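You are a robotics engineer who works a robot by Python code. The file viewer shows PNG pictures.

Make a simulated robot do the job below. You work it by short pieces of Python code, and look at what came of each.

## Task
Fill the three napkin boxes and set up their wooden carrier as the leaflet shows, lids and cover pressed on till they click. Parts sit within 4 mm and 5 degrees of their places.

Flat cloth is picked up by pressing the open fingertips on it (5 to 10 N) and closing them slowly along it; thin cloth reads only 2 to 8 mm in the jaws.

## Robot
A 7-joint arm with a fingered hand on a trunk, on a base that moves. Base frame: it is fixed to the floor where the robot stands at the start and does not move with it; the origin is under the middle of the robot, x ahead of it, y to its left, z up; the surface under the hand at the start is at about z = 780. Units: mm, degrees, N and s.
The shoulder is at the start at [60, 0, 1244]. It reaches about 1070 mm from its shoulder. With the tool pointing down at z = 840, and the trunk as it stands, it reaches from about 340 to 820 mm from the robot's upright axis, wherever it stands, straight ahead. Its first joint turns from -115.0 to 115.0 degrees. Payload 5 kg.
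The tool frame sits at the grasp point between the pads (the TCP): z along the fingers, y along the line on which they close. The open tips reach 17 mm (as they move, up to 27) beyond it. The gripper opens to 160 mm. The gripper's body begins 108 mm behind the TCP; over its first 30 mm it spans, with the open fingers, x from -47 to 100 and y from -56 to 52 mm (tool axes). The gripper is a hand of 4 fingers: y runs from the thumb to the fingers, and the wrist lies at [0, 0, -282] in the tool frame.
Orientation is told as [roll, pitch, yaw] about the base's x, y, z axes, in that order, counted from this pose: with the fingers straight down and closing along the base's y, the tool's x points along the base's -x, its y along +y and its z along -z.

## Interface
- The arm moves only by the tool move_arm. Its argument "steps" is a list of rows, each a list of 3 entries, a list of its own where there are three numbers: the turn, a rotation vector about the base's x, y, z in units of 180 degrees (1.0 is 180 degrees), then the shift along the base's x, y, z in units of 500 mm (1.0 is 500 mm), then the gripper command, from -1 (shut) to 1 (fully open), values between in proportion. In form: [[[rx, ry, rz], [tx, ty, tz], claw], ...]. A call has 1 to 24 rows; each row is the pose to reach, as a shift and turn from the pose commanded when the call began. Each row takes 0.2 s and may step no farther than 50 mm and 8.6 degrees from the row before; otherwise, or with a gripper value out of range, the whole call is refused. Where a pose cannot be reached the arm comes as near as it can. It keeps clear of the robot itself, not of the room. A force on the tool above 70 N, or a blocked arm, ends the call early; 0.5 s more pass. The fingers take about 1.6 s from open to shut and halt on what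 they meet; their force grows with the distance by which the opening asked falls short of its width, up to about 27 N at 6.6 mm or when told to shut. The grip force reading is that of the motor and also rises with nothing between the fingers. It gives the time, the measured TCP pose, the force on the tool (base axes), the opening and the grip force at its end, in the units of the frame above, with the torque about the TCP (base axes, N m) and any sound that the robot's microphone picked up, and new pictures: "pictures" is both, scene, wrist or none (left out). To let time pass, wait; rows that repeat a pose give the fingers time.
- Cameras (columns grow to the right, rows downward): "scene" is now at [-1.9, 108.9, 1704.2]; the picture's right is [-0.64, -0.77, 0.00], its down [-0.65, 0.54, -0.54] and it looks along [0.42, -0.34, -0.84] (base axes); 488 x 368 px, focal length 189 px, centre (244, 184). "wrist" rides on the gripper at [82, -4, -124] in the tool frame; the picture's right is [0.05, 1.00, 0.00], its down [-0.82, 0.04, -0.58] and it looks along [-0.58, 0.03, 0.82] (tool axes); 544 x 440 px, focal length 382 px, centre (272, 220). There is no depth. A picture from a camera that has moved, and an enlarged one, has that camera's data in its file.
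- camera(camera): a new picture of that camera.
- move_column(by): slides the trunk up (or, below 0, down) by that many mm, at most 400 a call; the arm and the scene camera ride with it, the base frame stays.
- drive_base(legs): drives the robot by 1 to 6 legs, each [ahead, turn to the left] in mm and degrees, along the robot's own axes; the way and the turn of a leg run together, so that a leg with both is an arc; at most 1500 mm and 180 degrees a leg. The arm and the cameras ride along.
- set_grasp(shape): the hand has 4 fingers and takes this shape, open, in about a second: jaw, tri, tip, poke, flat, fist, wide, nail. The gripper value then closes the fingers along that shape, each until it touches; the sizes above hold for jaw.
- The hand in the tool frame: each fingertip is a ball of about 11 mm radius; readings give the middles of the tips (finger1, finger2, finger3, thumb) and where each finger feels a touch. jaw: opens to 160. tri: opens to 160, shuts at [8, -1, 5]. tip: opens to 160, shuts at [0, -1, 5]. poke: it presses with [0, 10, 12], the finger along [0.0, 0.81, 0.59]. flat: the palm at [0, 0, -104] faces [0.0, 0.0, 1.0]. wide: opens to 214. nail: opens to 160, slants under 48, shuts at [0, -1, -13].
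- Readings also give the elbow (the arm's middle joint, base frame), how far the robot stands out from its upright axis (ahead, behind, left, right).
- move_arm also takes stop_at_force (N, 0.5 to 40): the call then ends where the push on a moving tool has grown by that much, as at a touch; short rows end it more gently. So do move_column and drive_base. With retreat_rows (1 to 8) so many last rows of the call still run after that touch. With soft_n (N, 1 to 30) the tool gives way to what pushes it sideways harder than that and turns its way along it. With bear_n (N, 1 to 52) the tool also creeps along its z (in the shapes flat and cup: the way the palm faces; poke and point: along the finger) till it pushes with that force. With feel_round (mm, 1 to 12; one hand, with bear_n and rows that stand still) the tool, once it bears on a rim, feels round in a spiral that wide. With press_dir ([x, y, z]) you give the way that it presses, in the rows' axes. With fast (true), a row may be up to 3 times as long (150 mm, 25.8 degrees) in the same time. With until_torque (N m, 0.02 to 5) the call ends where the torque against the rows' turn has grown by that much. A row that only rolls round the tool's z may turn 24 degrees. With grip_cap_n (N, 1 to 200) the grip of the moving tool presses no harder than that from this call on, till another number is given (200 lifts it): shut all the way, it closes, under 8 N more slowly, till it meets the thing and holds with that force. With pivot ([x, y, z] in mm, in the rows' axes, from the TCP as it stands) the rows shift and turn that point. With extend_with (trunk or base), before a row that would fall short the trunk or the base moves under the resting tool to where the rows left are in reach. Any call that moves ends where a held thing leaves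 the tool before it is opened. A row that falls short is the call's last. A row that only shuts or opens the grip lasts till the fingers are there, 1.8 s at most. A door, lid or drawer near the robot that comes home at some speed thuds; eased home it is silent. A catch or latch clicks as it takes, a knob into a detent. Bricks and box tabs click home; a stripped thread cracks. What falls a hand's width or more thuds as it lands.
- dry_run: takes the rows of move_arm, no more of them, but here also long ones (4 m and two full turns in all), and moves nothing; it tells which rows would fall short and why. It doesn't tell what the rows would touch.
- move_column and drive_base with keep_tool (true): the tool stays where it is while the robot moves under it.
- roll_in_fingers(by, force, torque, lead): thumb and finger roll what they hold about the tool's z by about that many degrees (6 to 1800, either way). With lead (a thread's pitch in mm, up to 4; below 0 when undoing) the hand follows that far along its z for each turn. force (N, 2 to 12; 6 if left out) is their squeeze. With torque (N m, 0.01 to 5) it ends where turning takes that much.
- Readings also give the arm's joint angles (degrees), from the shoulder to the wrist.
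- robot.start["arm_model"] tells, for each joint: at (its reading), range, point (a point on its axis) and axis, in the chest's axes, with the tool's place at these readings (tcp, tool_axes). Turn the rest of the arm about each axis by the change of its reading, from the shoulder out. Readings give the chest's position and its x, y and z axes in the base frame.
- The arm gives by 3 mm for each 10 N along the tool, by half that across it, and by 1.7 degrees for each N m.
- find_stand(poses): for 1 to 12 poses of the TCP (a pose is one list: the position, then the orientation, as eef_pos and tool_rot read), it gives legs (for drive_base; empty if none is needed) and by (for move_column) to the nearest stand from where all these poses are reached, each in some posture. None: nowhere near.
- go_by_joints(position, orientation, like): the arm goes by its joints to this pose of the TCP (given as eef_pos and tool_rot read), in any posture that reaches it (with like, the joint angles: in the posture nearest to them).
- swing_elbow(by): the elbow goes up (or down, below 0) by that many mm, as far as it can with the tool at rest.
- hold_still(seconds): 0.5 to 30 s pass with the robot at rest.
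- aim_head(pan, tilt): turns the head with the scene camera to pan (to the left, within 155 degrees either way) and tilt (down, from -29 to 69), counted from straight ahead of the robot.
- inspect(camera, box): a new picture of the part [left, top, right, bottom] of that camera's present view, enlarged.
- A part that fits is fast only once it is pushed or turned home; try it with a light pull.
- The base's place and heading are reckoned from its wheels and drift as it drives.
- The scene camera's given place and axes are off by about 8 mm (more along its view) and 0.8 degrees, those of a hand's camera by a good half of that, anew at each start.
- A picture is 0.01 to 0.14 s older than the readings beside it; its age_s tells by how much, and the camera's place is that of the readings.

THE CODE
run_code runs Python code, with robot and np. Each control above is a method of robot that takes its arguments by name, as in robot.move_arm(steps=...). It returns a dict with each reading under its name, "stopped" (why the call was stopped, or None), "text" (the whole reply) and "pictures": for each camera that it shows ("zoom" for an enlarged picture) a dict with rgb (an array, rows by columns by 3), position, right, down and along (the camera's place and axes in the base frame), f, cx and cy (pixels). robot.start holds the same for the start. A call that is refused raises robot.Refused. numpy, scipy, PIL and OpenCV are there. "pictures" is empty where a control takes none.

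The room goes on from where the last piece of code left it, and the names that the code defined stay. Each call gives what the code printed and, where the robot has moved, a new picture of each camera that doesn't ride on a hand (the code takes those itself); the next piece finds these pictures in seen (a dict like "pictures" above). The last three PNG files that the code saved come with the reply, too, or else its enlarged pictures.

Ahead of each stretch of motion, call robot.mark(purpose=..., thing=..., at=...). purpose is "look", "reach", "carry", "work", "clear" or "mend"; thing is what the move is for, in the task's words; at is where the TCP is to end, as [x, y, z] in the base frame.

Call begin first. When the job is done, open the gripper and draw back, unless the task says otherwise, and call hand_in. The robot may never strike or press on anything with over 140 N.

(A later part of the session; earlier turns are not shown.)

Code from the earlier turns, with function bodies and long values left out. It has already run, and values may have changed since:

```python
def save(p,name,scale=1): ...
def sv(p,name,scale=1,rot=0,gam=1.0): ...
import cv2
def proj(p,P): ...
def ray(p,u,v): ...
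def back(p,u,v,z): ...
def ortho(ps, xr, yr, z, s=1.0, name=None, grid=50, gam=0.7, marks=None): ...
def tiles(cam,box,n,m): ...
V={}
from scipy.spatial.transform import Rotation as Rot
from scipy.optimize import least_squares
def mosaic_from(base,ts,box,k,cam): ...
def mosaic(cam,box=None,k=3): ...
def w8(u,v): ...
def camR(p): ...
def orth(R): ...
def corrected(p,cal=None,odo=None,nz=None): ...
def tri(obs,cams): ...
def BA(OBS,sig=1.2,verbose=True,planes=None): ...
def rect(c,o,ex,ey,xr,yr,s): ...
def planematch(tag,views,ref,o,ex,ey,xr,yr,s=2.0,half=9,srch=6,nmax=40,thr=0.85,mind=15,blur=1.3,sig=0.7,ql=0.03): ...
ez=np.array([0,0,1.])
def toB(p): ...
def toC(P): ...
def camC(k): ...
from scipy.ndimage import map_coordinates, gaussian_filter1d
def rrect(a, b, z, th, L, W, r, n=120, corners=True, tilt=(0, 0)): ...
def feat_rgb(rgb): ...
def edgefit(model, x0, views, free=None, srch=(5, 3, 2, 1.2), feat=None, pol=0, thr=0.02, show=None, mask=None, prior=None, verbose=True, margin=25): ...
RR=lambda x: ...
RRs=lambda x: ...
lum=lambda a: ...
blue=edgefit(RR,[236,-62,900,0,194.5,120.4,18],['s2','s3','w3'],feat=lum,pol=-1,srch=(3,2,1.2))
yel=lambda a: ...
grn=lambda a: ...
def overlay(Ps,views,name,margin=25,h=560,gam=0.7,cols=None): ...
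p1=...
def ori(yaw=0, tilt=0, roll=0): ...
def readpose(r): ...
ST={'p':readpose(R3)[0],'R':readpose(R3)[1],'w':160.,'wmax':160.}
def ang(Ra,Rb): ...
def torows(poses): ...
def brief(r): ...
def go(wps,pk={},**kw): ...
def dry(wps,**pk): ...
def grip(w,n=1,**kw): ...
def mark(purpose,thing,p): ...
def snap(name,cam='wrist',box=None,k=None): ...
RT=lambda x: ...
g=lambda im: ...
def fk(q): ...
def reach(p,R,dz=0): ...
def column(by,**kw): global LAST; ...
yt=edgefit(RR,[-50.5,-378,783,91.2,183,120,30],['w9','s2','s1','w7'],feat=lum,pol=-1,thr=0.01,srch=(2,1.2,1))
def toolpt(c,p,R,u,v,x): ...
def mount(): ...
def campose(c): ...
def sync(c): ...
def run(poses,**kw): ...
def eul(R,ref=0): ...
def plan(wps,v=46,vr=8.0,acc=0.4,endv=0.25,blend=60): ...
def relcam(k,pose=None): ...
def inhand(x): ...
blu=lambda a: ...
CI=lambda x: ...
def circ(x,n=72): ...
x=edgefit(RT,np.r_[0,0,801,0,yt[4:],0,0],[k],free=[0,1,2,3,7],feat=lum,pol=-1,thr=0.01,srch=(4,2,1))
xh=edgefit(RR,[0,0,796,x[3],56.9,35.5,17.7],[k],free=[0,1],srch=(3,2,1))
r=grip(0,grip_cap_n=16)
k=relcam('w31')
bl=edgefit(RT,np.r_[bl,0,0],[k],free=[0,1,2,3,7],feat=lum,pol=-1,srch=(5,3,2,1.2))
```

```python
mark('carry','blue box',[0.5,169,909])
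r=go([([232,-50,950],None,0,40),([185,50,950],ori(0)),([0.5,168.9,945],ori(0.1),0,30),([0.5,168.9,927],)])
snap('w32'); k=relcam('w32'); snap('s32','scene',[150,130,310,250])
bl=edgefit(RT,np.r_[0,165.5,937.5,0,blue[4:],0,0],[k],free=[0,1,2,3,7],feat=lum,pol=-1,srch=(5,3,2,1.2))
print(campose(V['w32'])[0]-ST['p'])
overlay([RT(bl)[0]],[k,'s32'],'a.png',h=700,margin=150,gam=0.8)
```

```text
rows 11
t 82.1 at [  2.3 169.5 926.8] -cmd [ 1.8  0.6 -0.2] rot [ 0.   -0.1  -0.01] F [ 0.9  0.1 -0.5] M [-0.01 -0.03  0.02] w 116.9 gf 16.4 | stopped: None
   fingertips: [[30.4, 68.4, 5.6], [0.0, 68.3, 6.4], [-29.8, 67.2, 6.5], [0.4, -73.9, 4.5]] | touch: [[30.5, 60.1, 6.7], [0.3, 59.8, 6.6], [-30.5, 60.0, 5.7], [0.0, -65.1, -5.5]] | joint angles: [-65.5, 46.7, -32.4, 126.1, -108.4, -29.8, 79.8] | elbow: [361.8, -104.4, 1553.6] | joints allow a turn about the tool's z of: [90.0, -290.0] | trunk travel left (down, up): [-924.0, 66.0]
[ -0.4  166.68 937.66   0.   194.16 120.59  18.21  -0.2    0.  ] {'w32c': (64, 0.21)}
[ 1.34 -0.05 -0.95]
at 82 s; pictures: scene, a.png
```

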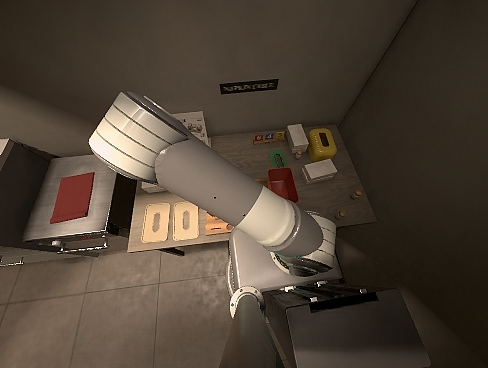

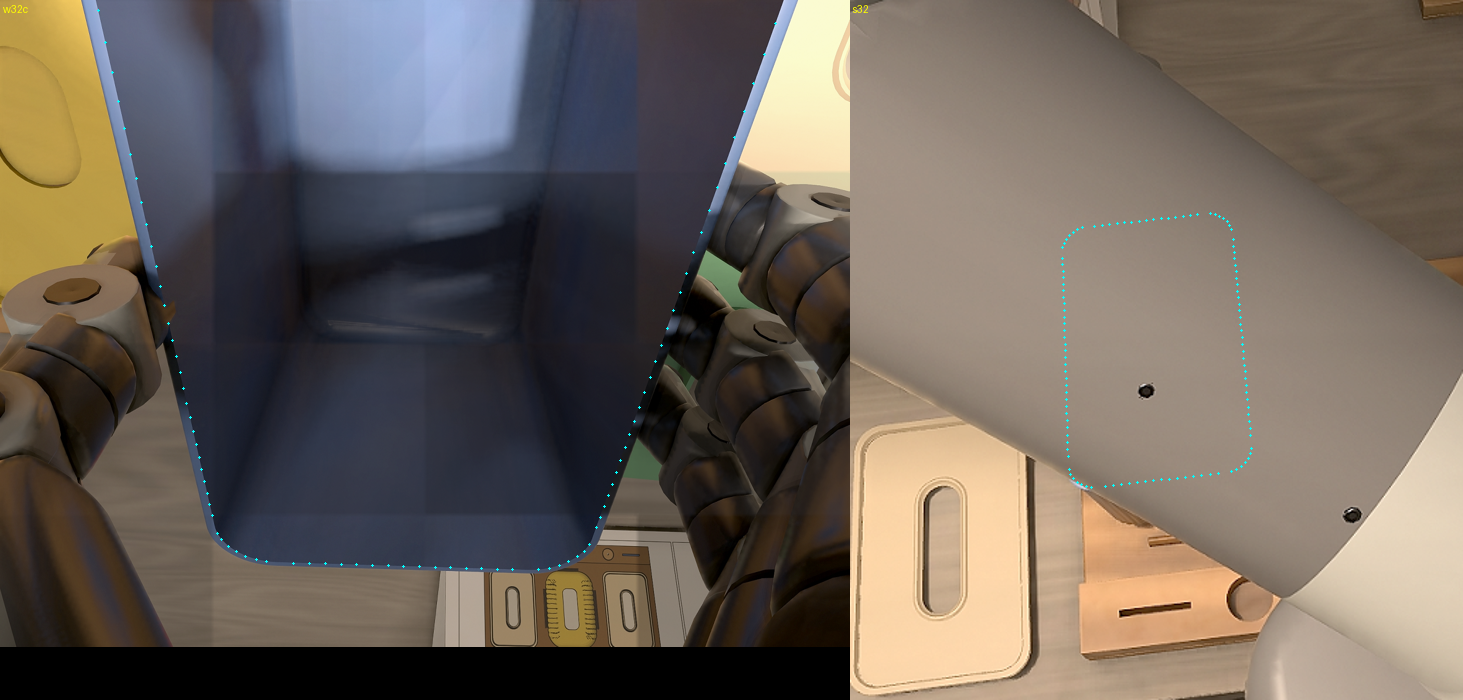

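```python
p=ST['p']+[-0.8,-1.0,0]
r=go([([p[0],p[1],905.5],)],pk=dict(v=6,acc=1,endv=0.6),stop_at_force=3)
if abs(ST['p'][2]-909)<2.2:
    mark('clear','blue box',ST['p']+[0,0,45])
    r=grip(142)
snap('w33'); k=relcam('w33')
blueP=edgefit(RT,np.r_[0,165.5,919.5,0,blue[4:],0,0],[k],free=[0,1,2,3,7],feat=lum,pol=-1,srch=(5,3,2,1.2))
overlay([RT(blueP)[0]],[k],'a.png',h=700,margin=300,gam=0.8)
```

```text
rows 4
t 83.7 at [  0.9 167.7 908.7] -cmd [ 1.1 -0.4 -0. ] rot [ 0.2  -0.1  -0.11] F [-0.4 -1.  -0.4] M [ 0.03 -0.01  0.02] w 116.8 gf 15.9 | stopped: stopped in row 4: the force on the tool changed by as much as was asked; the commanded pose now lies on the row's line, as far along as the tool got
   fingertips: [[30.4, 68.4, 5.6], [0.0, 68.3, 6.4], [-29.8, 67.2, 6.5], [0.4, -73.9, 4.5]] | touch: [[30.0, 60.2, 6.1], [0.0, 60.1, 6.8], [-29.6, 59.7, 5.7], [0.0, -65.3, -5.0]] | joint angles: [-63.2, 48.7, -29.7, 125.5, -105.5, -27.6, 75.9] | elbow: [373.7, -104.5, 1543.2] | joints allow a turn about the tool's z of: [100.0, -290.0] | trunk travel left (down, up): [-923.0, 67.0] | stopped in row 4: the force on the tool changed by as much as was asked; the commanded pose now lies on the row's line, as far along as the tool got
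t 85.2 at [  0.9 167.9 908.6] -cmd [ 1.1 -0.1 -0.1] rot [ 0.1   0.   -0.11] F [ 0.2 -0.1  1. ] M [ 0.01 -0.02  0.06] w 140.6 gf 0.0 | stopped: None
   mean force: [-0.05, 0.03, 0.03] | fingertips: [[30.2, 81.7, 6.4], [-0.5, 80.3, 6.5], [-30.0, 80.5, 5.5], [-0.6, -83.6, 3.9]] | joint angles: [-63.3, 48.8, -29.8, 125.5, -105.7, -27.7, 76.1] | elbow: [375.0, -106.7, 1544.9] | joints allow a turn about the tool's z of: [100.0, -290.0] | trunk travel left (down, up): [-923.0, 67.0]
[ -0.17 165.7  919.47  -0.06 194.16 120.59  18.21  -0.11   0.  ] {'w33c': (66, 0.27)}
at 85 s; pictures: scene, a.png
```

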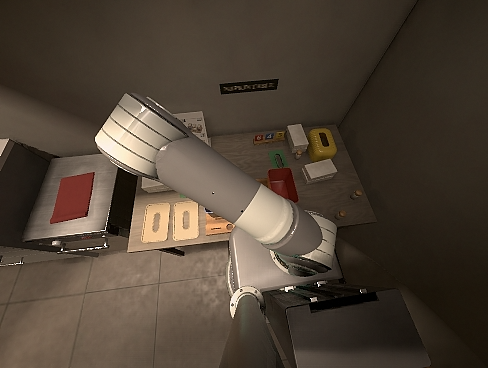

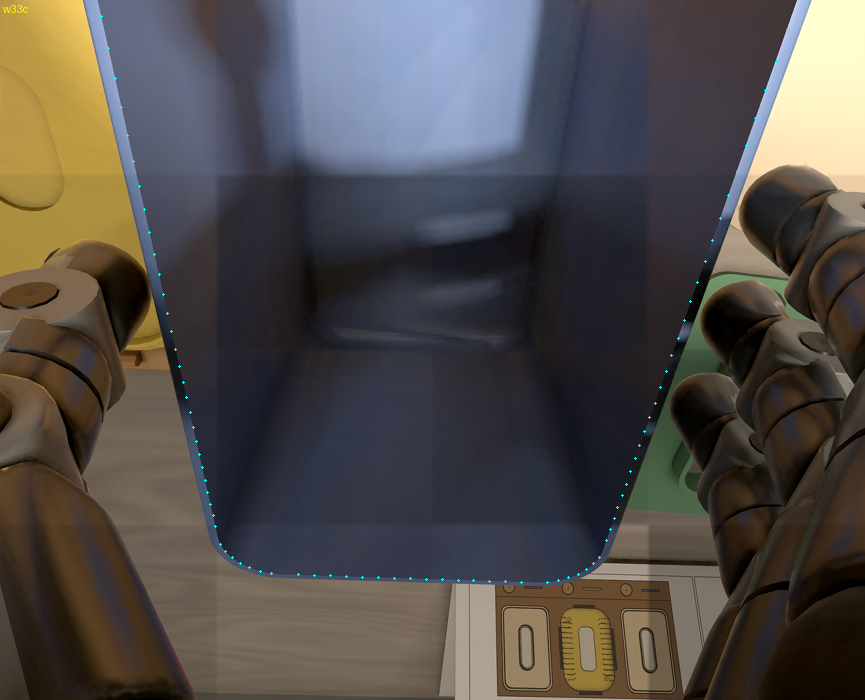

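```python
wp=[([0,168,952],None,142,35),([90,380,950],ori(60),120),([150.5,495,905],ori(93.4),112)]
dry(wp+[([150.5,495,857],)])
mark('reach','napkin pack',[150.5,495,857.5])
r=go(wp)
snap('w34'); k=relcam('w34')
x=edgefit(RRs,p1,[k],free=[0,1,2,3],feat=lum,pol=1,srch=(5,3,2,1.2))
overlay([RRs(x)[0]],[k],'a.png',h=700,margin=300,gam=0.8)
```

```text
15 rows: every row is in reach
fingertips at the last pose, as now bent (base frame): [[672.0, 102.0, 851.0], [676.0, 132.0, 851.0], [681.0, 161.0, 851.0], [839.0, 106.0, 853.0]]
rows 15
t 88.7 at [150.6 494.8 904.5] -cmd [ 0.1 -0.2 -0.5] rot [-0.2  -0.01 -0.01] F [ 0.4 -0.4 -0.3] M [ 0.03 -0.   -0.01] w 111.6 gf 0.0 | stopped: None
   fingertips: [[30.7, 66.0, 6.8], [0.1, 66.5, 7.6], [-30.2, 65.0, 5.7], [-0.6, -68.3, 4.9]] | joint angles: [-57.3, 80.8, -24.4, 41.0, -132.2, -73.1, 58.3] | elbow: [447.5, -72.4, 1341.4] | joints allow a turn about the tool's z of: [110.0, -240.0] | trunk travel left (down, up): [-923.0, 67.0]
[149.57 497.53 859.04  93.43 159.17  89.86   4.  ] {'w34c': (61, 0.18)}
at 89 s; pictures: scene, a.png
```

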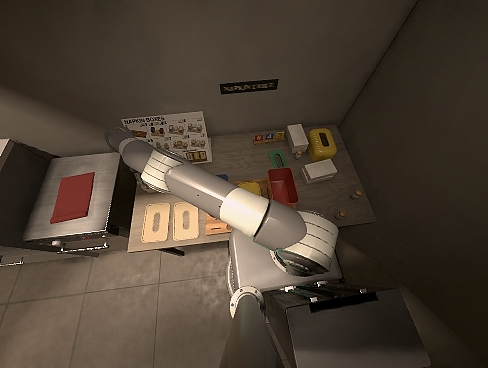

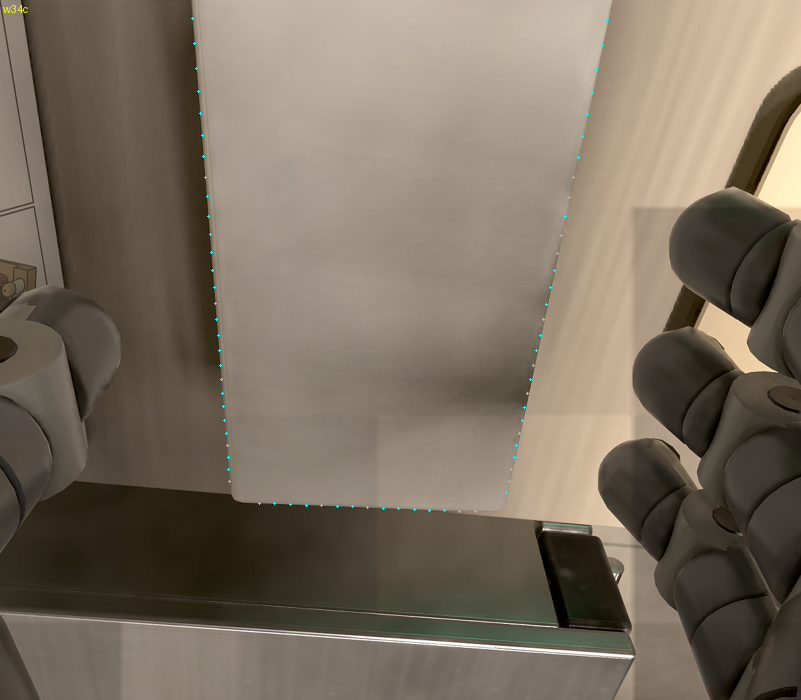

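```python
r=go([([148.3,496,857],None,108)],pk=dict(v=25))
r=grip(0,grip_cap_n=10)
snap('w35'); k=relcam('w35')
x=edgefit(RT,np.r_[x,0,0],[k],free=[0,1,2,3],feat=lum,pol=1,srch=(4,3,2,1.2))
overlay([RT(x)[0]],[k],'a.png',h=700,margin=300,gam=0.8)
print(inhand(x)[0])
```

```text
rows 4
t 89.8 at [148.8 496.6 858.5] -cmd [0.5 0.6 1.5] rot [-0.1  -0.01 -0.11] F [-0.2 -0.  -0.1] M [ 0.01 -0.02 -0.02] w 108.3 gf 0.0 | stopped: None
   fingertips: [[29.6, 65.2, 7.2], [0.6, 65.6, 6.4], [-30.2, 65.6, 6.6], [-0.8, -65.5, 4.5]] | joint angles: [-56.5, 87.0, -24.8, 35.5, -131.5, -71.9, 58.9] | elbow: [452.1, -75.1, 1299.9] | joints allow a turn about the tool's z of: [110.0, -240.0] | trunk travel left (down, up): [-923.0, 67.0]
t 91.5 at [148.8 496.6 858.6] -cmd [0.5 0.6 1.6] rot [-0.09 -0.11 -0.11] F [ 0.9 -0.4  0.7] M [-0.02 -0.   -0.03] w 86.2 gf 10.5 | stopped: None
   mean force: [0.02, 0.14, 0.08] | fingertips: [[30.8, 51.6, 7.0], [-0.5, 50.3, 6.0], [-29.8, 50.6, 6.2], [0.2, -57.6, 4.0]] | touch: [[29.9, 42.0, 7.0], [0.2, 41.7, 5.7], [-30.1, 42.3, 6.2], [-0.1, -47.7, 3.4]] | joint angles: [-56.6, 86.9, -24.8, 35.6, -131.5, -71.8, 58.9] | elbow: [452.1, -75.1, 1299.9] | joints allow a turn about the tool's z of: [110.0, -240.0] | trunk travel left (down, up): [-923.0, 67.0]
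[151.52 496.79 859.38  93.04 159.17  89.86   4.     0.     0.  ] {'w35c': (77, 0.25)}
[-0.6  -3.26 -2.38]
at 92 s; pictures: scene, a.png
```

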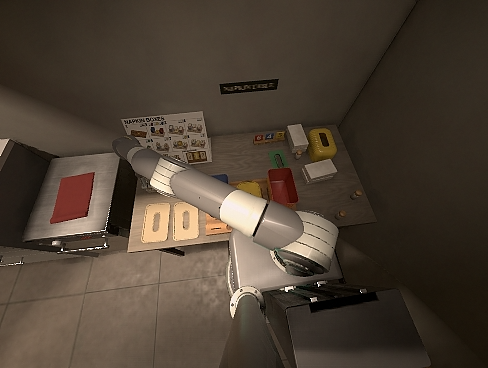

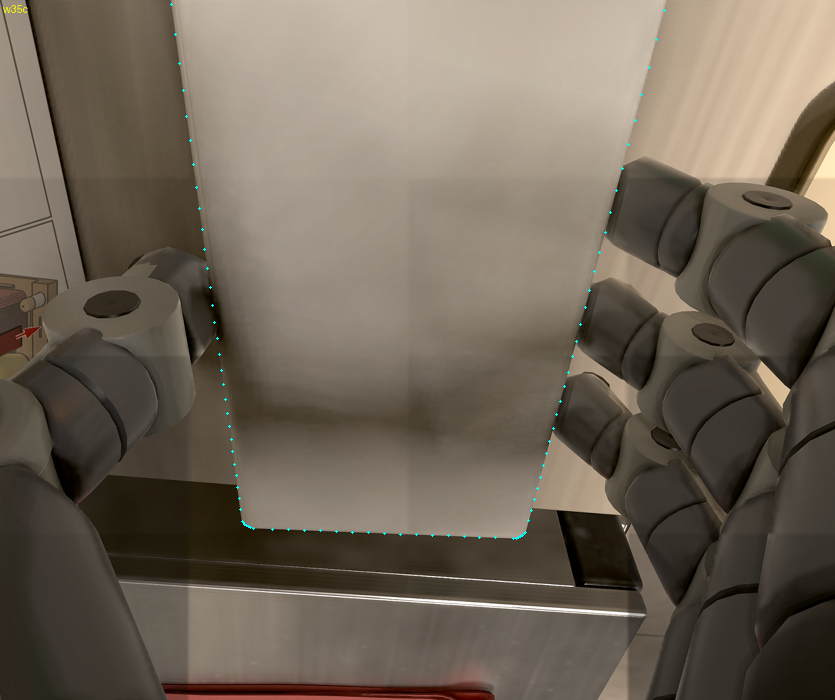

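```python
mark('carry','napkin pack',[-0.8,168.8,937])
wp=[([140,485,950],ori(88),0,60),([70,340,985],ori(45)),([-0.8,168.8,985],ori(0.3),0,25),([-0.8,168.8,966],)]
r=go(wp,grip_cap_n=10)
snap('w36'); k=relcam('w36')
x=edgefit(RT,np.r_[0,165.6,968.4,0,p1[4:],0,0],[k],free=[0,1,2,3,7],feat=lum,pol=1,srch=(4,3,2,1.2))
bl=edgefit(RR,blueP[:7],[k],free=[0,1,3],feat=lum,pol=-1,srch=(4,2,1.2))
overlay([RT(x)[0],RR(bl)[0]],[k],'a.png',h=700,margin=300,gam=0.8)
print(campose(V['w36'])[0]-ST['p'])
```

```text
rows 15
t 95.0 at [  0.9 170.  964.9] -cmd [ 1.7  1.2 -1.1] rot [ 0.    0.   -0.11] F [ 0.4  0.6 -0.6] M [-0.03  0.01  0.03] w 86.1 gf 10.1 | stopped: None
   fingertips: [[30.8, 51.6, 7.0], [-0.5, 50.3, 6.0], [-29.8, 50.6, 6.2], [-0.1, -58.3, 4.9]] | touch: [[30.2, 41.6, 7.3], [-0.1, 42.1, 5.5], [-29.4, 42.1, 6.1], [-0.5, -47.9, 5.6]] | joint angles: [-70.6, 42.3, -38.5, 127.8, -113.2, -34.3, 86.2] | elbow: [332.4, -108.4, 1581.1] | joints allow a turn about the tool's z of: [90.0, -290.0] | trunk travel left (down, up): [-923.0, 67.0]
[ -0.17 165.64 968.23  -0.09 159.17  89.86   4.    -0.06   0.  ] {'w36c': (82, 0.28)}
[  0.7  163.88 919.47   1.27 194.16 120.59  18.21] {'w36c': (31, 1.96)}
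[ 0.25 -0.23 -0.65]
at 95 s; pictures: scene, a.png
```

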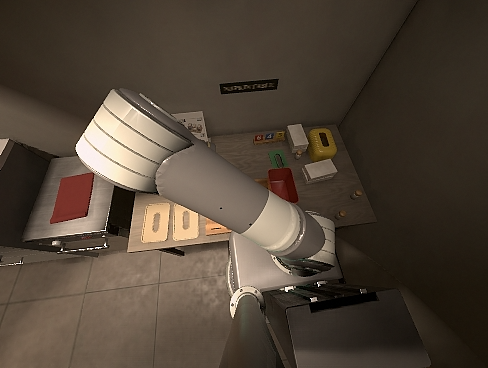

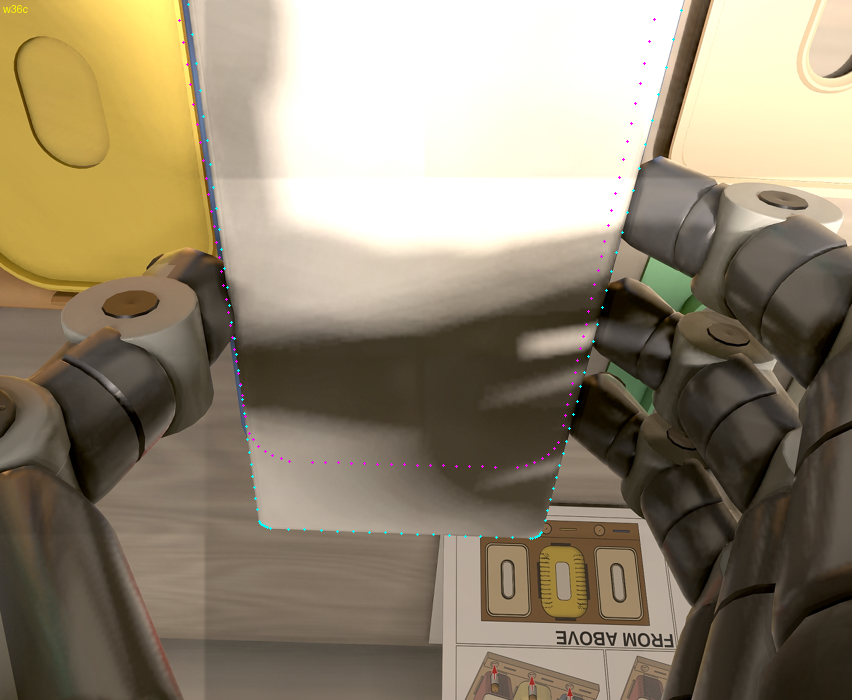

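```python
r=go([([-0.7,168.8,937.3],ori(0.35))],pk=dict(v=12,acc=0.7,endv=0.3),grip_cap_n=3)
snap('w37'); k=relcam('w37')
x=edgefit(RT,np.r_[0,165.6,939.5,0,p1[4:],0,0],[k],free=[0,1,2,3,7],feat=lum,pol=1,srch=(4,3,2,1.2))
bl=edgefit(RR,np.r_[blueP[:4],199.6,125.8,21],[k],free=[0,1,3],feat=blu,pol=1,thr=0.01,srch=(2,1.2))
overlay([RT(x)[0],RR(bl)[0]],[k],'a.png',h=700,margin=300,gam=0.8)
```

```text
rows 4
t 96.0 at [  0.4 169.1 937.2] -cmd [ 1.1  0.3 -0.1] rot [ 0.    0.   -0.16] F [-0.6  0.1 -0.4] M [ 0.02 -0.01  0.02] w 86.7 gf 3.3 | stopped: None
   fingertips: [[30.8, 51.6, 7.0], [-0.5, 50.3, 6.0], [-30.0, 51.4, 7.2], [-0.3, -59.5, 3.6]] | touch: [[30.1, 42.6, 7.2], [0.9, 43.6, 6.1], [-30.2, 42.9, 7.0], [0.0, -47.6, 4.2]] | joint angles: [-67.4, 45.6, -34.5, 126.7, -109.2, -31.3, 81.3] | elbow: [350.9, -104.8, 1560.5] | joints allow a turn about the tool's z of: [90.0, -290.0] | trunk travel left (down, up): [-923.0, 67.0]
[ -0.36 165.48 939.63  -0.02 159.17  89.86   4.    -0.34   0.  ] {'w37c': (82, 0.25)}
[ -0.36 165.82 919.47  -0.1  199.6  125.8   21.  ] {'w37c': (39, 0.28)}
at 96 s; pictures: scene, a.png
```

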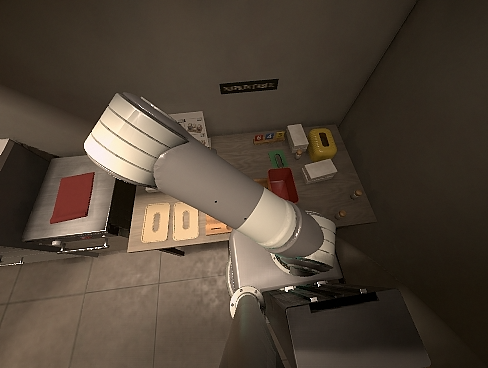

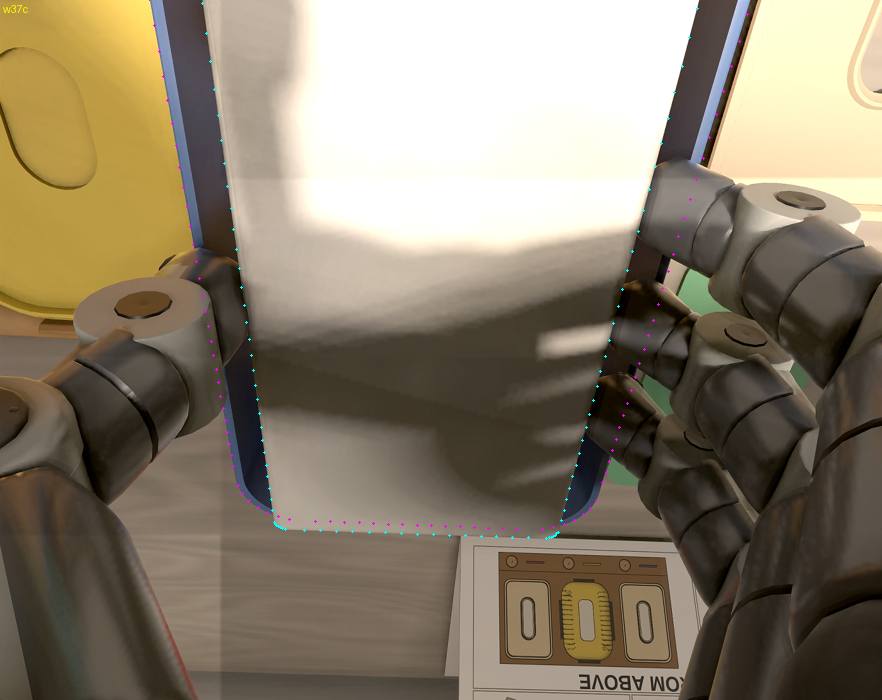

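```python
mark('clear','napkin pack',ST['p'])
r=grip(98,grip_cap_n=3)
snap('w38'); k=relcam('w38')
bl=edgefit(RR,blueP[:7],[k],free=[0,1,3],feat=lum,pol=-1,srch=(3,2,1.2))
x=edgefit(RT,np.r_[0,165.6,834.5,0,p1[4:],0,0],[k],free=[0,1,3],feat=lum,pol=1,srch=(9,5,3,2,1.2))
overlay([RT(x)[0],RR(bl)[0]],[k],'a.png',h=800,margin=300,gam=0.8)
```

```text
t 97.0 at [  0.4 168.8 937.7] -cmd [1.1 0.  0.4] rot [ 0.    0.   -0.16] F [-0.3 -0.3  0.8] M [-0.03 -0.01  0.03] w 96.5 gf 0.0 | stopped: None
   mean force: [-0.08, -0.21, -0.35] | fingertips: [[29.9, 58.7, 6.3], [0.3, 58.6, 7.8], [-30.1, 59.6, 7.8], [0.4, -62.4, 3.9]] | joint angles: [-67.4, 45.6, -34.5, 126.8, -109.3, -31.3, 81.2] | elbow: [350.9, -104.8, 1560.5] | joints allow a turn about the tool's z of: [90.0, -290.0] | trunk travel left (down, up): [-923.0, 67.0]
[ -1.13 165.93 919.47   0.27 194.16 120.59  18.21] {'w38c': (64, 0.66)}
[  2.48 163.88 834.5   -0.12 159.17  89.86   4.     0.     0.  ] {'w38c': (80, 0.27)}
at 97 s; pictures: scene, a.png
```

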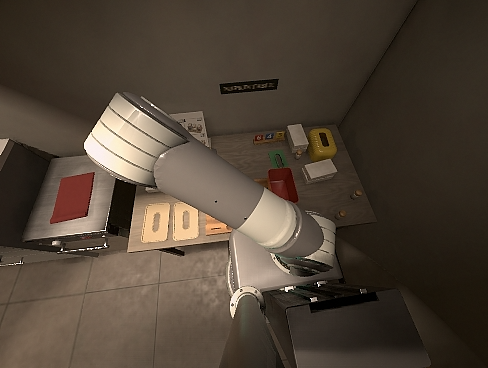

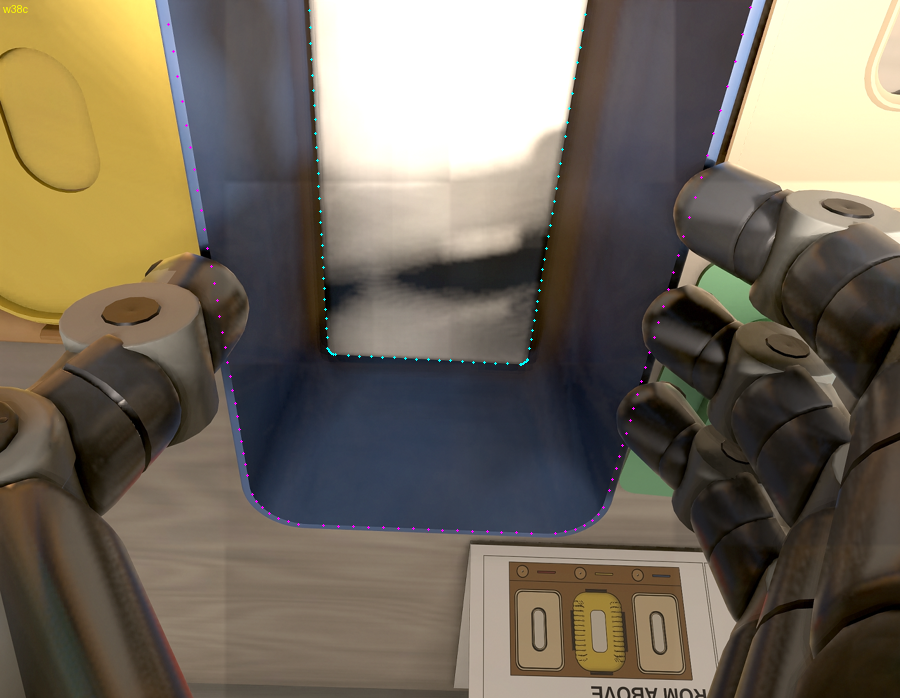

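```python
print([k_ for k_ in r.keys()])
x=edgefit(RT,x,[k],free=[0,1,2,3],feat=lum,pol=1,srch=(2,1.2))
bo=edgefit(RR,np.r_[blueP[:4],199.6,125.8,21],[k],free=[0,1,3],feat=blu,pol=1,thr=0.01,srch=(2,1.2))
z=robot.inspect(camera='wrist',box=[180,160,340,260])['pictures']['zoom']; sv(z,'a.png',2,0,0.7)
```

```text
['stopped', 'text', 't', 'eef_pos', 'tool_rot', 'ft_force', 'mean force', 'moment', 'grip_width', 'gripper_force', 'shape', 'fingertips', 'joint angles', 'elbow', "joints allow a turn about the tool's z of", 'trunk travel left (down, up)', 'robot x, y, heading', 'stands out', 'chest position', 'chest axes', 'head pan, tilt', 'pictures']
[  2.79 163.87 834.08  -0.14 159.17  89.86   4.     0.     0.  ] {'w38c': (80, 0.2)}
[ -1.66 165.96 919.47   0.23 199.6  125.8   21.  ] {'w38c': (67, 0.72)}
at 97 s; pictures: a.png
```

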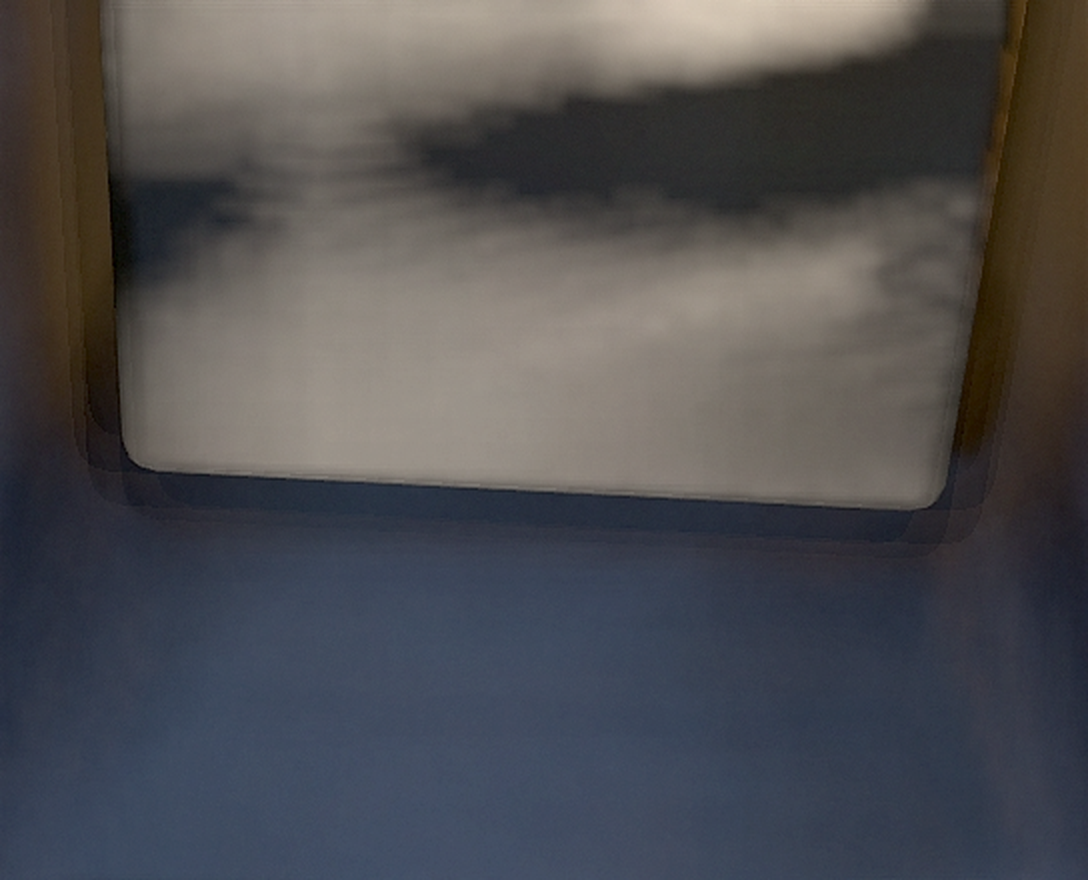

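```python
def packsil(x,campos,n=14):
    # x: a,b,ztop,th,L,W,r,tilt_a,tilt_b ; silhouette of the four rounded top edges seen from campos
    a,b,z,th,L,W,r=x[:7]; tl=x[7:9] if len(x)>7 else (0,0)
    R=(Rot.from_euler('z',th,degrees=True)*Rot.from_euler('xy',tl,degrees=True)).as_matrix()
    c=(campos-np.array([a,b,z]))@R; P=[];N=[];vis=[]
    for ax,sg,h,hl,m in ((0,1,L/2,W/2,n),(0,-1,L/2,W/2,n),(1,1,W/2,L/2,2*n),(1,-1,W/2,L/2,2*n)):
        t=np.linspace(-1,1,m+2)[1:-1]*(hl-r-2)
        d=np.array([sg*c[ax]-(h-r),c[2]+r]); D=np.linalg.norm(d); al=np.arctan2(d[1],d[0])
        ph=al-np.arccos(r/D)      # tangent on the outer side
        ok=ph>-0.02; ph=max(ph,0.0) if ok else np.pi/4
        p=np.zeros((m,3)); p[:,ax]=sg*(h-r+r*np.cos(ph)); p[:,1-ax]=t; p[:,2]=-r+r*np.sin(ph)
        nn=np.zeros((m,3)); nn[:,ax]=sg; P.append(p); N.append(nn); vis.append(np.full(m,ok))
    return np.concatenate(P)@R.T+[a,b,z],np.concatenate(N)@R.T,np.concatenate(vis)
def edgeobs(k,P,N,sr,feat=lum,pol=1,thr=0.02):
    c=camC(k); key=(k,id(feat))
    if key not in FC: FC.clear() if len(FC)>12 else None; FC[key]=cv2.GaussianBlur(feat(c['rgb'].astype(np.float32)),(0,0),0.8)
    F=FC[key]; uv=proj(c,P); T=np.cross(ez,N)
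    t2=proj(c,P+T*0.1)-uv; t2/=np.linalg.norm(t2,axis=1)[:,None]
    n2=np.stack([-t2[:,1],t2[:,0]],1); dn=proj(c,P+N*0.1)-uv; n2*=np.sign((n2*dn).sum(1))[:,None]
    res=c['f']/np.linalg.norm(P.mean(0)-c['position']); R_=max(2.0,sr*res); s=np.arange(-np.ceil(R_)-2,np.ceil(R_)+2.01,0.125)
    prof=0
    for off in(-2,-1,0,1,2):
        q=uv[:,None,:]+n2[:,None,:]*s[None,:,None]+t2[:,None,:]*off*max(1,res*0.5)-0.5
        prof=prof+map_coordinates(F,[q[...,1],q[...,0]],order=1,mode='nearest')/5
    g=gaussian_filter1d(prof,4.0,axis=1,order=1)*8; g=np.abs(g) if pol==0 else -pol*g
    g[:,np.abs(s)>R_]=0; j=g.argmax(1); Hh,Ww=F.shape
    ok=(g.max(1)>thr)&(np.abs(s[j])<R_-0.3)&(uv[:,0]>R_+2)&(uv[:,0]<Ww-R_-2)&(uv[:,1]>R_+2)&(uv[:,1]<Hh-R_-2)
    return ok,uv+n2*s[j][:,None],n2
FC={}
lin=lambda a:a.mean(2)/128
def packfit(x0,views,free,srch=(4,2,1.2),pol=1,verbose=True,feat=lin,prior=None):
    x=np.array(x0,float)
    if len(x)==7: x=np.r_[x,0,0]
    cams={k:camC(k) for k in views}
    for sr in srch:
        obs={}
        for k in views:
            P,N,vis=packsil(x,cams[k]['position']); ok,q,n=edgeobs(k,P,N,sr,pol=pol,feat=feat); ok&=vis; obs[k]=(ok,q,n)
        def res_(y):
            xx=x.copy(); xx[free]=y
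            out=[((proj(cams[k],packsil(xx,cams[k]['position'])[0])-q)*n).sum(1)[ok] for k,(ok,q,n) in obs.items()]+[(y-x[free])*1e-2]
            if prior: out.append(np.array([(xx[i]-m)/s_ for i,m,s_ in prior]))
            return np.concatenate(out)
        rr=least_squares(res_,x[free],loss='cauchy',f_scale=0.7); x[free]=rr.x
    if verbose: print(x.round(2),{k:[int(ok[s].sum()) for s in(slice(0,14),slice(14,28),slice(28,56),slice(56,84))] for k,(ok,q,n) in obs.items()},'med',np.median(np.abs(rr.fun)).round(2))
    return x
PK=[160,90,3.0]
for rr_ in (2,3,4):
    print('r',rr_)
    for k,x0 in (('w34c',[149.6,497,859.5,93.4]),('w35c',[151.5,496.8,859.5,93]),('w37c',[-0.3,165.5,940,0]),('w38c',[2,164,835,0])):
        packfit(x0+[160,90,rr_],[k],[0,1,2,3])
packfit([150.5,495.4,859.7,93.4,160,90,3],['s1','s3','s4','s5','w0','s0'],[0,1,2,3,4,5],pol=1)
```

```text
r 2
[149.57 496.59 860.78  93.42 160.    90.     2.     0.     0.  ] {'w34c': [14, 0, 14, 26]} med 0.12
[151.57 495.81 860.84  93.04 160.    90.     2.     0.     0.  ] {'w35c': [14, 0, 20, 18]} med 0.2
[ -1.15 165.38 941.05  -0.02 160.    90.     2.     0.     0.  ] {'w37c': [12, 0, 26, 25]} med 0.27
[  2.38 163.87 835.45  -0.15 160.    90.     2.     0.     0.  ] {'w38c': [14, 0, 21, 22]} med 0.11
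r 3
[149.62 496.53 861.46  93.42 160.    90.     3.     0.     0.  ] {'w34c': [14, 0, 15, 26]} med 0.13
[151.6  495.42 861.68  93.05 160.    90.     3.     0.     0.  ] {'w35c': [14, 0, 21, 18]} med 0.14
[ -1.52 165.38 941.87  -0.02 160.    90.     3.     0.     0.  ] {'w37c': [12, 0, 27, 25]} med 0.28
[  2.22 163.88 836.37  -0.14 160.    90.     3.     0.     0.  ] {'w38c': [14, 0, 20, 22]} med 0.11
r 4
[149.64 496.27 862.35  93.41 160.    90.     4.     0.     0.  ] {'w34c': [14, 0, 15, 26]} med 0.12
[151.61 495.07 862.48  93.05 160.    90.     4.     0.     0.  ] {'w35c': [14, 0, 22, 20]} med 0.21
[ -1.9  165.37 942.7   -0.03 160.    90.     4.     0.     0.  ] {'w37c': [12, 0, 27, 26]} med 0.27
[  2.07 163.88 837.27  -0.14 160.    90.     4.     0.     0.  ] {'w38c': [14, 0, 20, 22]} med 0.12
[149.47 495.34 860.96  93.42 159.63  92.79   3.     0.     0.  ] {'s1': [14, 14, 0, 28], 's3': [14, 0, 0, 28], 's4': [14, 0, 0, 28], 's5': [14, 0, 0, 28], 'w0': [14, 14, 0, 28], 's0': [14, 0, 0, 28]} med 0.23
at 97 s; pictures: none, as the robot has not moved
```

```python
pkB=packfit([2,164,835.5,0,160,90,2.2],['w38c'],[0,1,2,3])
mark('mend','napkin pack',[0,165.7,851])
p=np.array([1.5,165.0,937.3])
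r=run([(p,ori(0),20)],grip_cap_n=200)
r=go([([1.5,165.0,857],None,10)],pk=dict(v=28))
r=go([([1.5,165.0,846],)],pk=dict(v=2.5,acc=1,endv=1),stop_at_force=2.5)
snap('w39'); k=relcam('w39')
x=packfit(pkB,[k],[0,1,3])
overlay([packsil(x,camC(k)['position'])[0],RR(np.r_[blueP[:7]])[0]],[k],'a.png',h=800,margin=300,gam=0.8)
```

```text
[  2.34 163.87 835.64  -0.15 160.    90.     2.2    0.     0.  ] {'w38c': [14, 0, 21, 22]} med 0.12
t 97.7 at [  1.7 164.5 937.1] -cmd [ 0.2 -0.5 -0.2] rot [-0.   -0.1  -0.11] F [ 0.2 -0.2 -0.8] M [ 0.   -0.01 -0.03] w 70.2 gf 0.1 | stopped: None
   fingertips: [[29.9, 45.0, 7.1], [0.2, 43.8, 6.5], [-29.6, 44.0, 6.6], [0.2, -48.9, 3.6]] | joint angles: [-66.9, 45.5, -34.5, 126.9, -109.0, -31.3, 80.9] | elbow: [354.5, -104.9, 1560.5] | joints allow a turn about the tool's z of: [90.0, -290.0] | trunk travel left (down, up): [-923.0, 67.0]
rows 5
t 99.2 at [  3.2 163.4 875. ] -cmd [ 1.7 -1.6 18. ] rot [-1.1  -0.6  -0.31] F [ 1.7  4.1 55.4] M [-0.87  0.08  0.03] w 4.7 gf 7.3 | stopped: None
   fingertips: [[30.1, 6.3, 2.3], [-0.1, 10.7, 5.4], [-30.6, 7.4, 2.9], [0.3, -7.0, 0.0]] | touch: [[29.9, 58.8, -42.1], [0.3, 58.3, -41.7], -, [0.5, -60.6, -40.1]] | joint angles: [-60.5, 53.4, -26.1, 123.0, -103.3, -24.1, 72.9] | elbow: [393.4, -99.7, 1517.9] | joints allow a turn about the tool's z of: [100.0, -280.0] | trunk travel left (down, up): [-923.0, 67.0]
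rows 5
t 100.1 at [  3.4 164.8 876.8] -cmd [0. 0. 0.] rot [-0.7  -0.3  -0.21] F [-0.   1.6 10.8] M [-0.09  0.06  0.01] w 6.1 gf 1.4 | stopped: stopped in row 2: the force on the tool changed by as much as was asked; the commanded pose now lies on the row's line, as far along as the tool got
   fingertips: [[29.9, 11.7, 4.4], [0.1, 12.9, 6.0], [-30.0, 13.3, 5.9], [-0.1, -11.6, 2.9]] | touch: [[30.2, 58.7, -39.6], [0.3, 58.3, -40.5], [-30.0, 58.1, -39.8], [-0.6, -60.3, -38.5]] | joint angles: [-60.4, 52.8, -26.3, 123.3, -103.5, -24.5, 72.9] | elbow: [394.1, -100.5, 1520.0] | joints allow a turn about the tool's z of: [100.0, -290.0] | trunk travel left (down, up): [-923.0, 67.0] | stopped in row 2: the force on the tool changed by as much as was asked; the commanded pose now lies on the row's line, as far along as the tool got
[  3.03 162.36 835.64  -1.29 160.    90.     2.2    0.     0.  ] {'w39c': [7, 0, 9, 13]} med 0.34
at 100 s; pictures: scene, a.png
```

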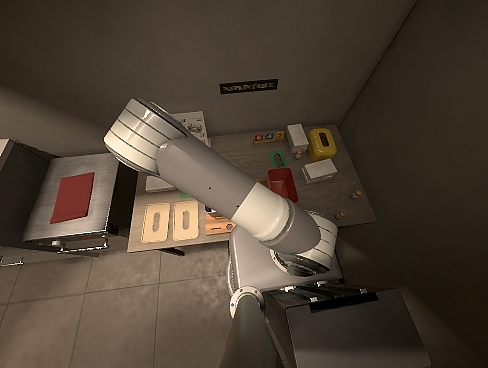

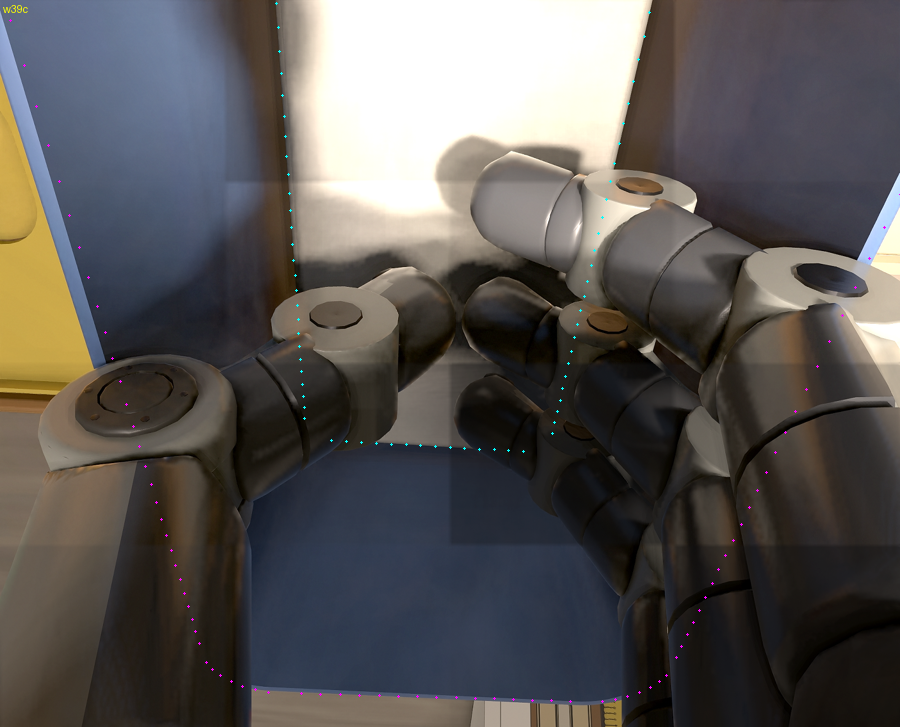

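```python
mark('mend','napkin pack',[2.5,165,915])
ST['R']=ori(0)
r=go([([2.5,165,917],ori(0),10)],pk=dict(v=20))
snap('w40'); k=relcam('w40'); sv(V['w40'],'a.png',0.8,0,0.8)
x=packfit(pkB,[k],[0,1,3])
bo=edgefit(RR,np.r_[blueP[:4],199.6,125.8,21],[k],free=[0,1,3],feat=blu,pol=1,thr=0.01,srch=(3,2,1.2))
bl=edgefit(RR,blueP[:7],[k],free=[0,1,3],feat=lum,pol=-1,srch=(3,2,1.2))
print(campose(V['w40'])[0]-ST['p'])
```

```text
rows 4
t 101.4 at [  0.7 165.7 914.3] -cmd [-1.8  0.7 -2.7] rot [-0.2  -0.4  -0.31] F [ 0.2 -0.1  0. ] M [-0.01  0.01 -0.01] w 11.4 gf 0.0 | stopped: None
   fingertips: [[30.1, 15.8, 5.5], [0.3, 14.6, 6.1], [-29.7, 15.1, 5.7], [0.1, -16.6, 3.6]] | joint angles: [-63.6, 47.8, -30.2, 126.1, -107.1, -27.4, 77.4] | elbow: [371.7, -104.8, 1545.5] | joints allow a turn about the tool's z of: [90.0, -290.0] | trunk travel left (down, up): [-923.0, 67.0]
[  1.17 160.34 835.64  -0.91 160.    90.     2.2    0.     0.  ] {'w40c': [1, 0, 4, 18]} med 0.13
[  3.16 164.22 919.47  -0.58 199.6  125.8   21.  ] {'w40c': (48, 0.5)}
[  3.8  164.15 919.47  -0.68 194.16 120.59  18.21] {'w40c': (46, 0.26)}
[-2.65  0.14 -2.13]
at 101 s; pictures: scene, a.png
```

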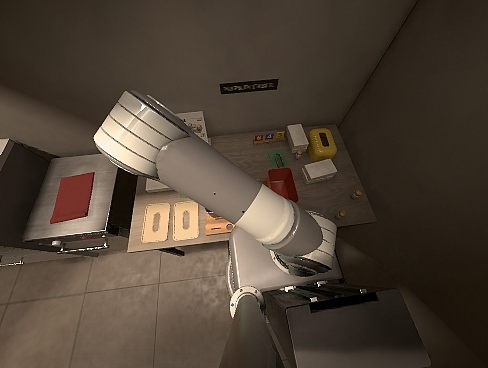

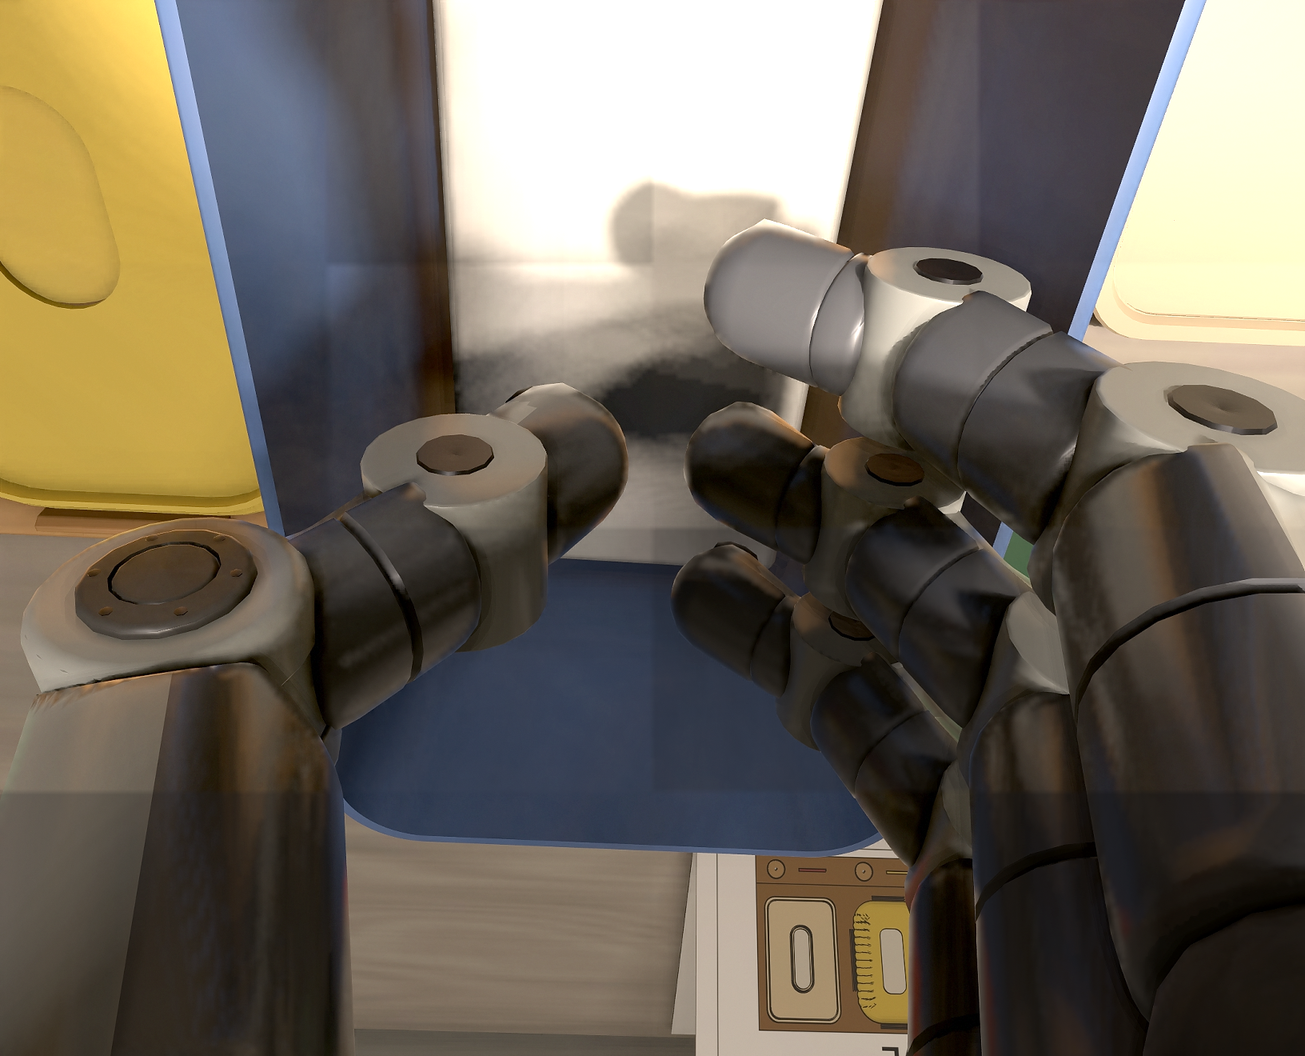

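```python
sync(V['w40']); V['w40']['cmd']=(ST['p'].copy(),ST['R'].copy()); k=relcam('w40')
bl=edgefit(RR,blueP[:7],[k],free=[0,1,3],feat=lum,pol=-1,srch=(3,2,1.2))
x=packfit([2.3,163.9,835.6,0,160,90,2.2],[k],[0,1,3],srch=(3,2,1.2))
overlay([packsil(x,camC(k)['position'])[0],RR(bl)[0]],[k],'a.png',h=800,margin=300,gam=0.8)
def toolcam(k):
    c=camC(relcam(k)); p,R=V[k]['cmd']; q=dict(c); q['position']=(c['position']-p)@R
    for n in('right','down','along'): q[n]=c[n]@R
    return q
TC=toolcam('w40'); print(TC['position'])
def tp(u,v,x,sc=0.8):
    d=ray(TC,u/sc,v/sc); return (TC['position']+d*(x-TC['position'][0])/d[0]).round(1)
print('w=11: thD',tp(455,455,14.9),'thM',tp(165,574,19),'f1D',tp(948,271,41.3),'f2D',tp(894,468,11.3),'f1M',tp(1222,410,42.5))
print('w=139: thD',tp(77,438,14.9),'thM',tp(-20,612,19),'f1D',tp(1325,305,41.3))
print('w=86: thD',tp(113*1.56,304*1.51,14.9))
```

```text
sync [ -0.15 165.14 914.87] [  0.7  165.71 914.3 ] roll,tilt,yaw [-0.18  0.36 -0.27]
[ -1.   163.28 919.47  -0.86 194.16 120.59  18.21] {'w40c': (62, 0.32)}
[  2.39 160.93 835.6   -1.29 160.    90.     2.2    0.     0.  ] {'w40c': [9, 0, 16, 16]} med 0.35
[  80.82   -5.9  -131.22]
w=11: thD [ 14.9 -28.9 -22.7] thM [ 19.  -52.9 -56. ] f1D [ 41.3  35.4 -14.2] f2D [ 11.3  34.5 -14.5] f1M [ 42.5  51.2 -53.2]
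w=139: thD [ 14.9 -79.5 -23. ] thM [ 19.  -67.6 -63. ] f1D [ 41.3  82.9 -19.1]
w=86: thD [ 14.9 -64.7 -27.1]
at 101 s; pictures: a.png
```

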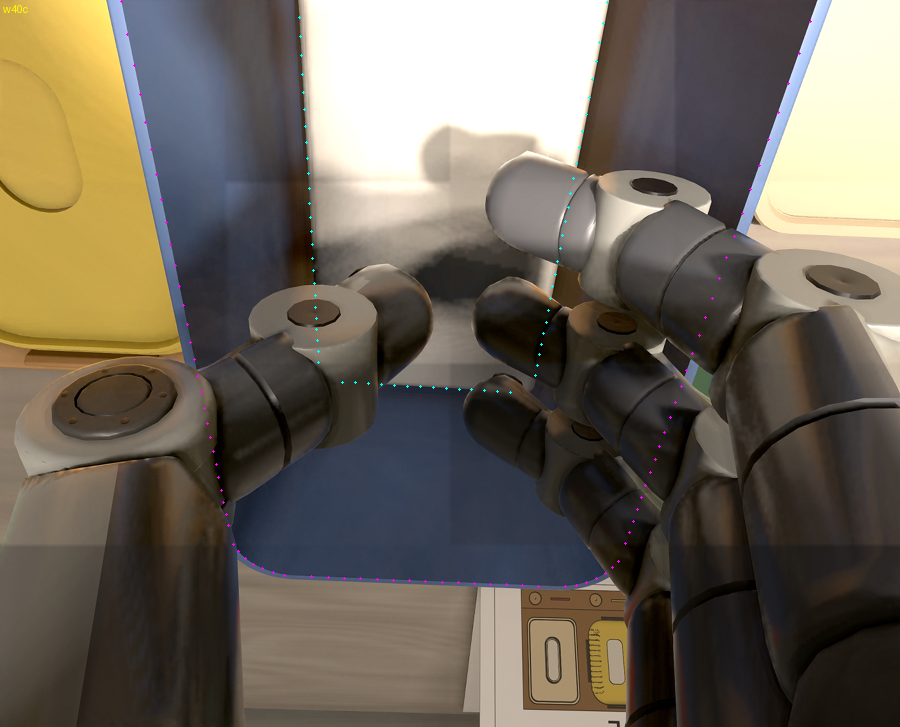

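```python
top=np.array([0,164,930.])
ps=[([0,164.5,924],ori(-3),10),(top,ori(-9),10)]+[(top,ori(y),10) for y in (-28,-50,-72,-90)]
mark('mend','napkin pack',[0,164,852])
r=run(ps)
snap('w41'); k=relcam('w41')
bl=edgefit(RR,bl,[k],free=[0,1,3],feat=lum,pol=-1,srch=(3,2,1.2))
x=packfit(x,[k],[0,1,3],srch=(3,2,1.2))
overlay([packsil(x,camC(k)['position'])[0],RR(bl)[0]],[k],'a.png',h=900,margin=300,gam=0.8)
print(campose(V['w41'])[0]-ST['p'])
```

```text
t 103.0 at [  1.6 163.9 929.2] -cmd [ 1.6 -0.1 -0.8] rot [ 0.1  -0.2  -0.01] F [-1.4  1.1 -0.3] M [ 0.03 -0.    0.01] w 11.4 gf 0.2 | stopped: None
   fingertips: [[30.1, 15.8, 5.5], [0.3, 14.6, 6.1], [-29.7, 15.1, 5.7], [0.1, -16.6, 3.6]] | joint angles: [-71.9, 49.7, -39.9, 127.0, -99.0, -35.8, 165.5] | elbow: [340.7, -79.2, 1542.5] | joints allow a turn about the tool's z of: [0.0, -360.0] | trunk travel left (down, up): [-923.0, 67.0]
[ -1.44 163.6  919.47  -0.86 194.16 120.59  18.21] {'w41c': (67, 0.25)}
[ -0.22 162.71 835.6   -2.89 160.    90.     2.2    0.     0.  ] {'w41c': [5, 11, 0, 8]} med 0.72
[ 1.15 -0.59 -1.38]
at 103 s; pictures: scene, a.png
```

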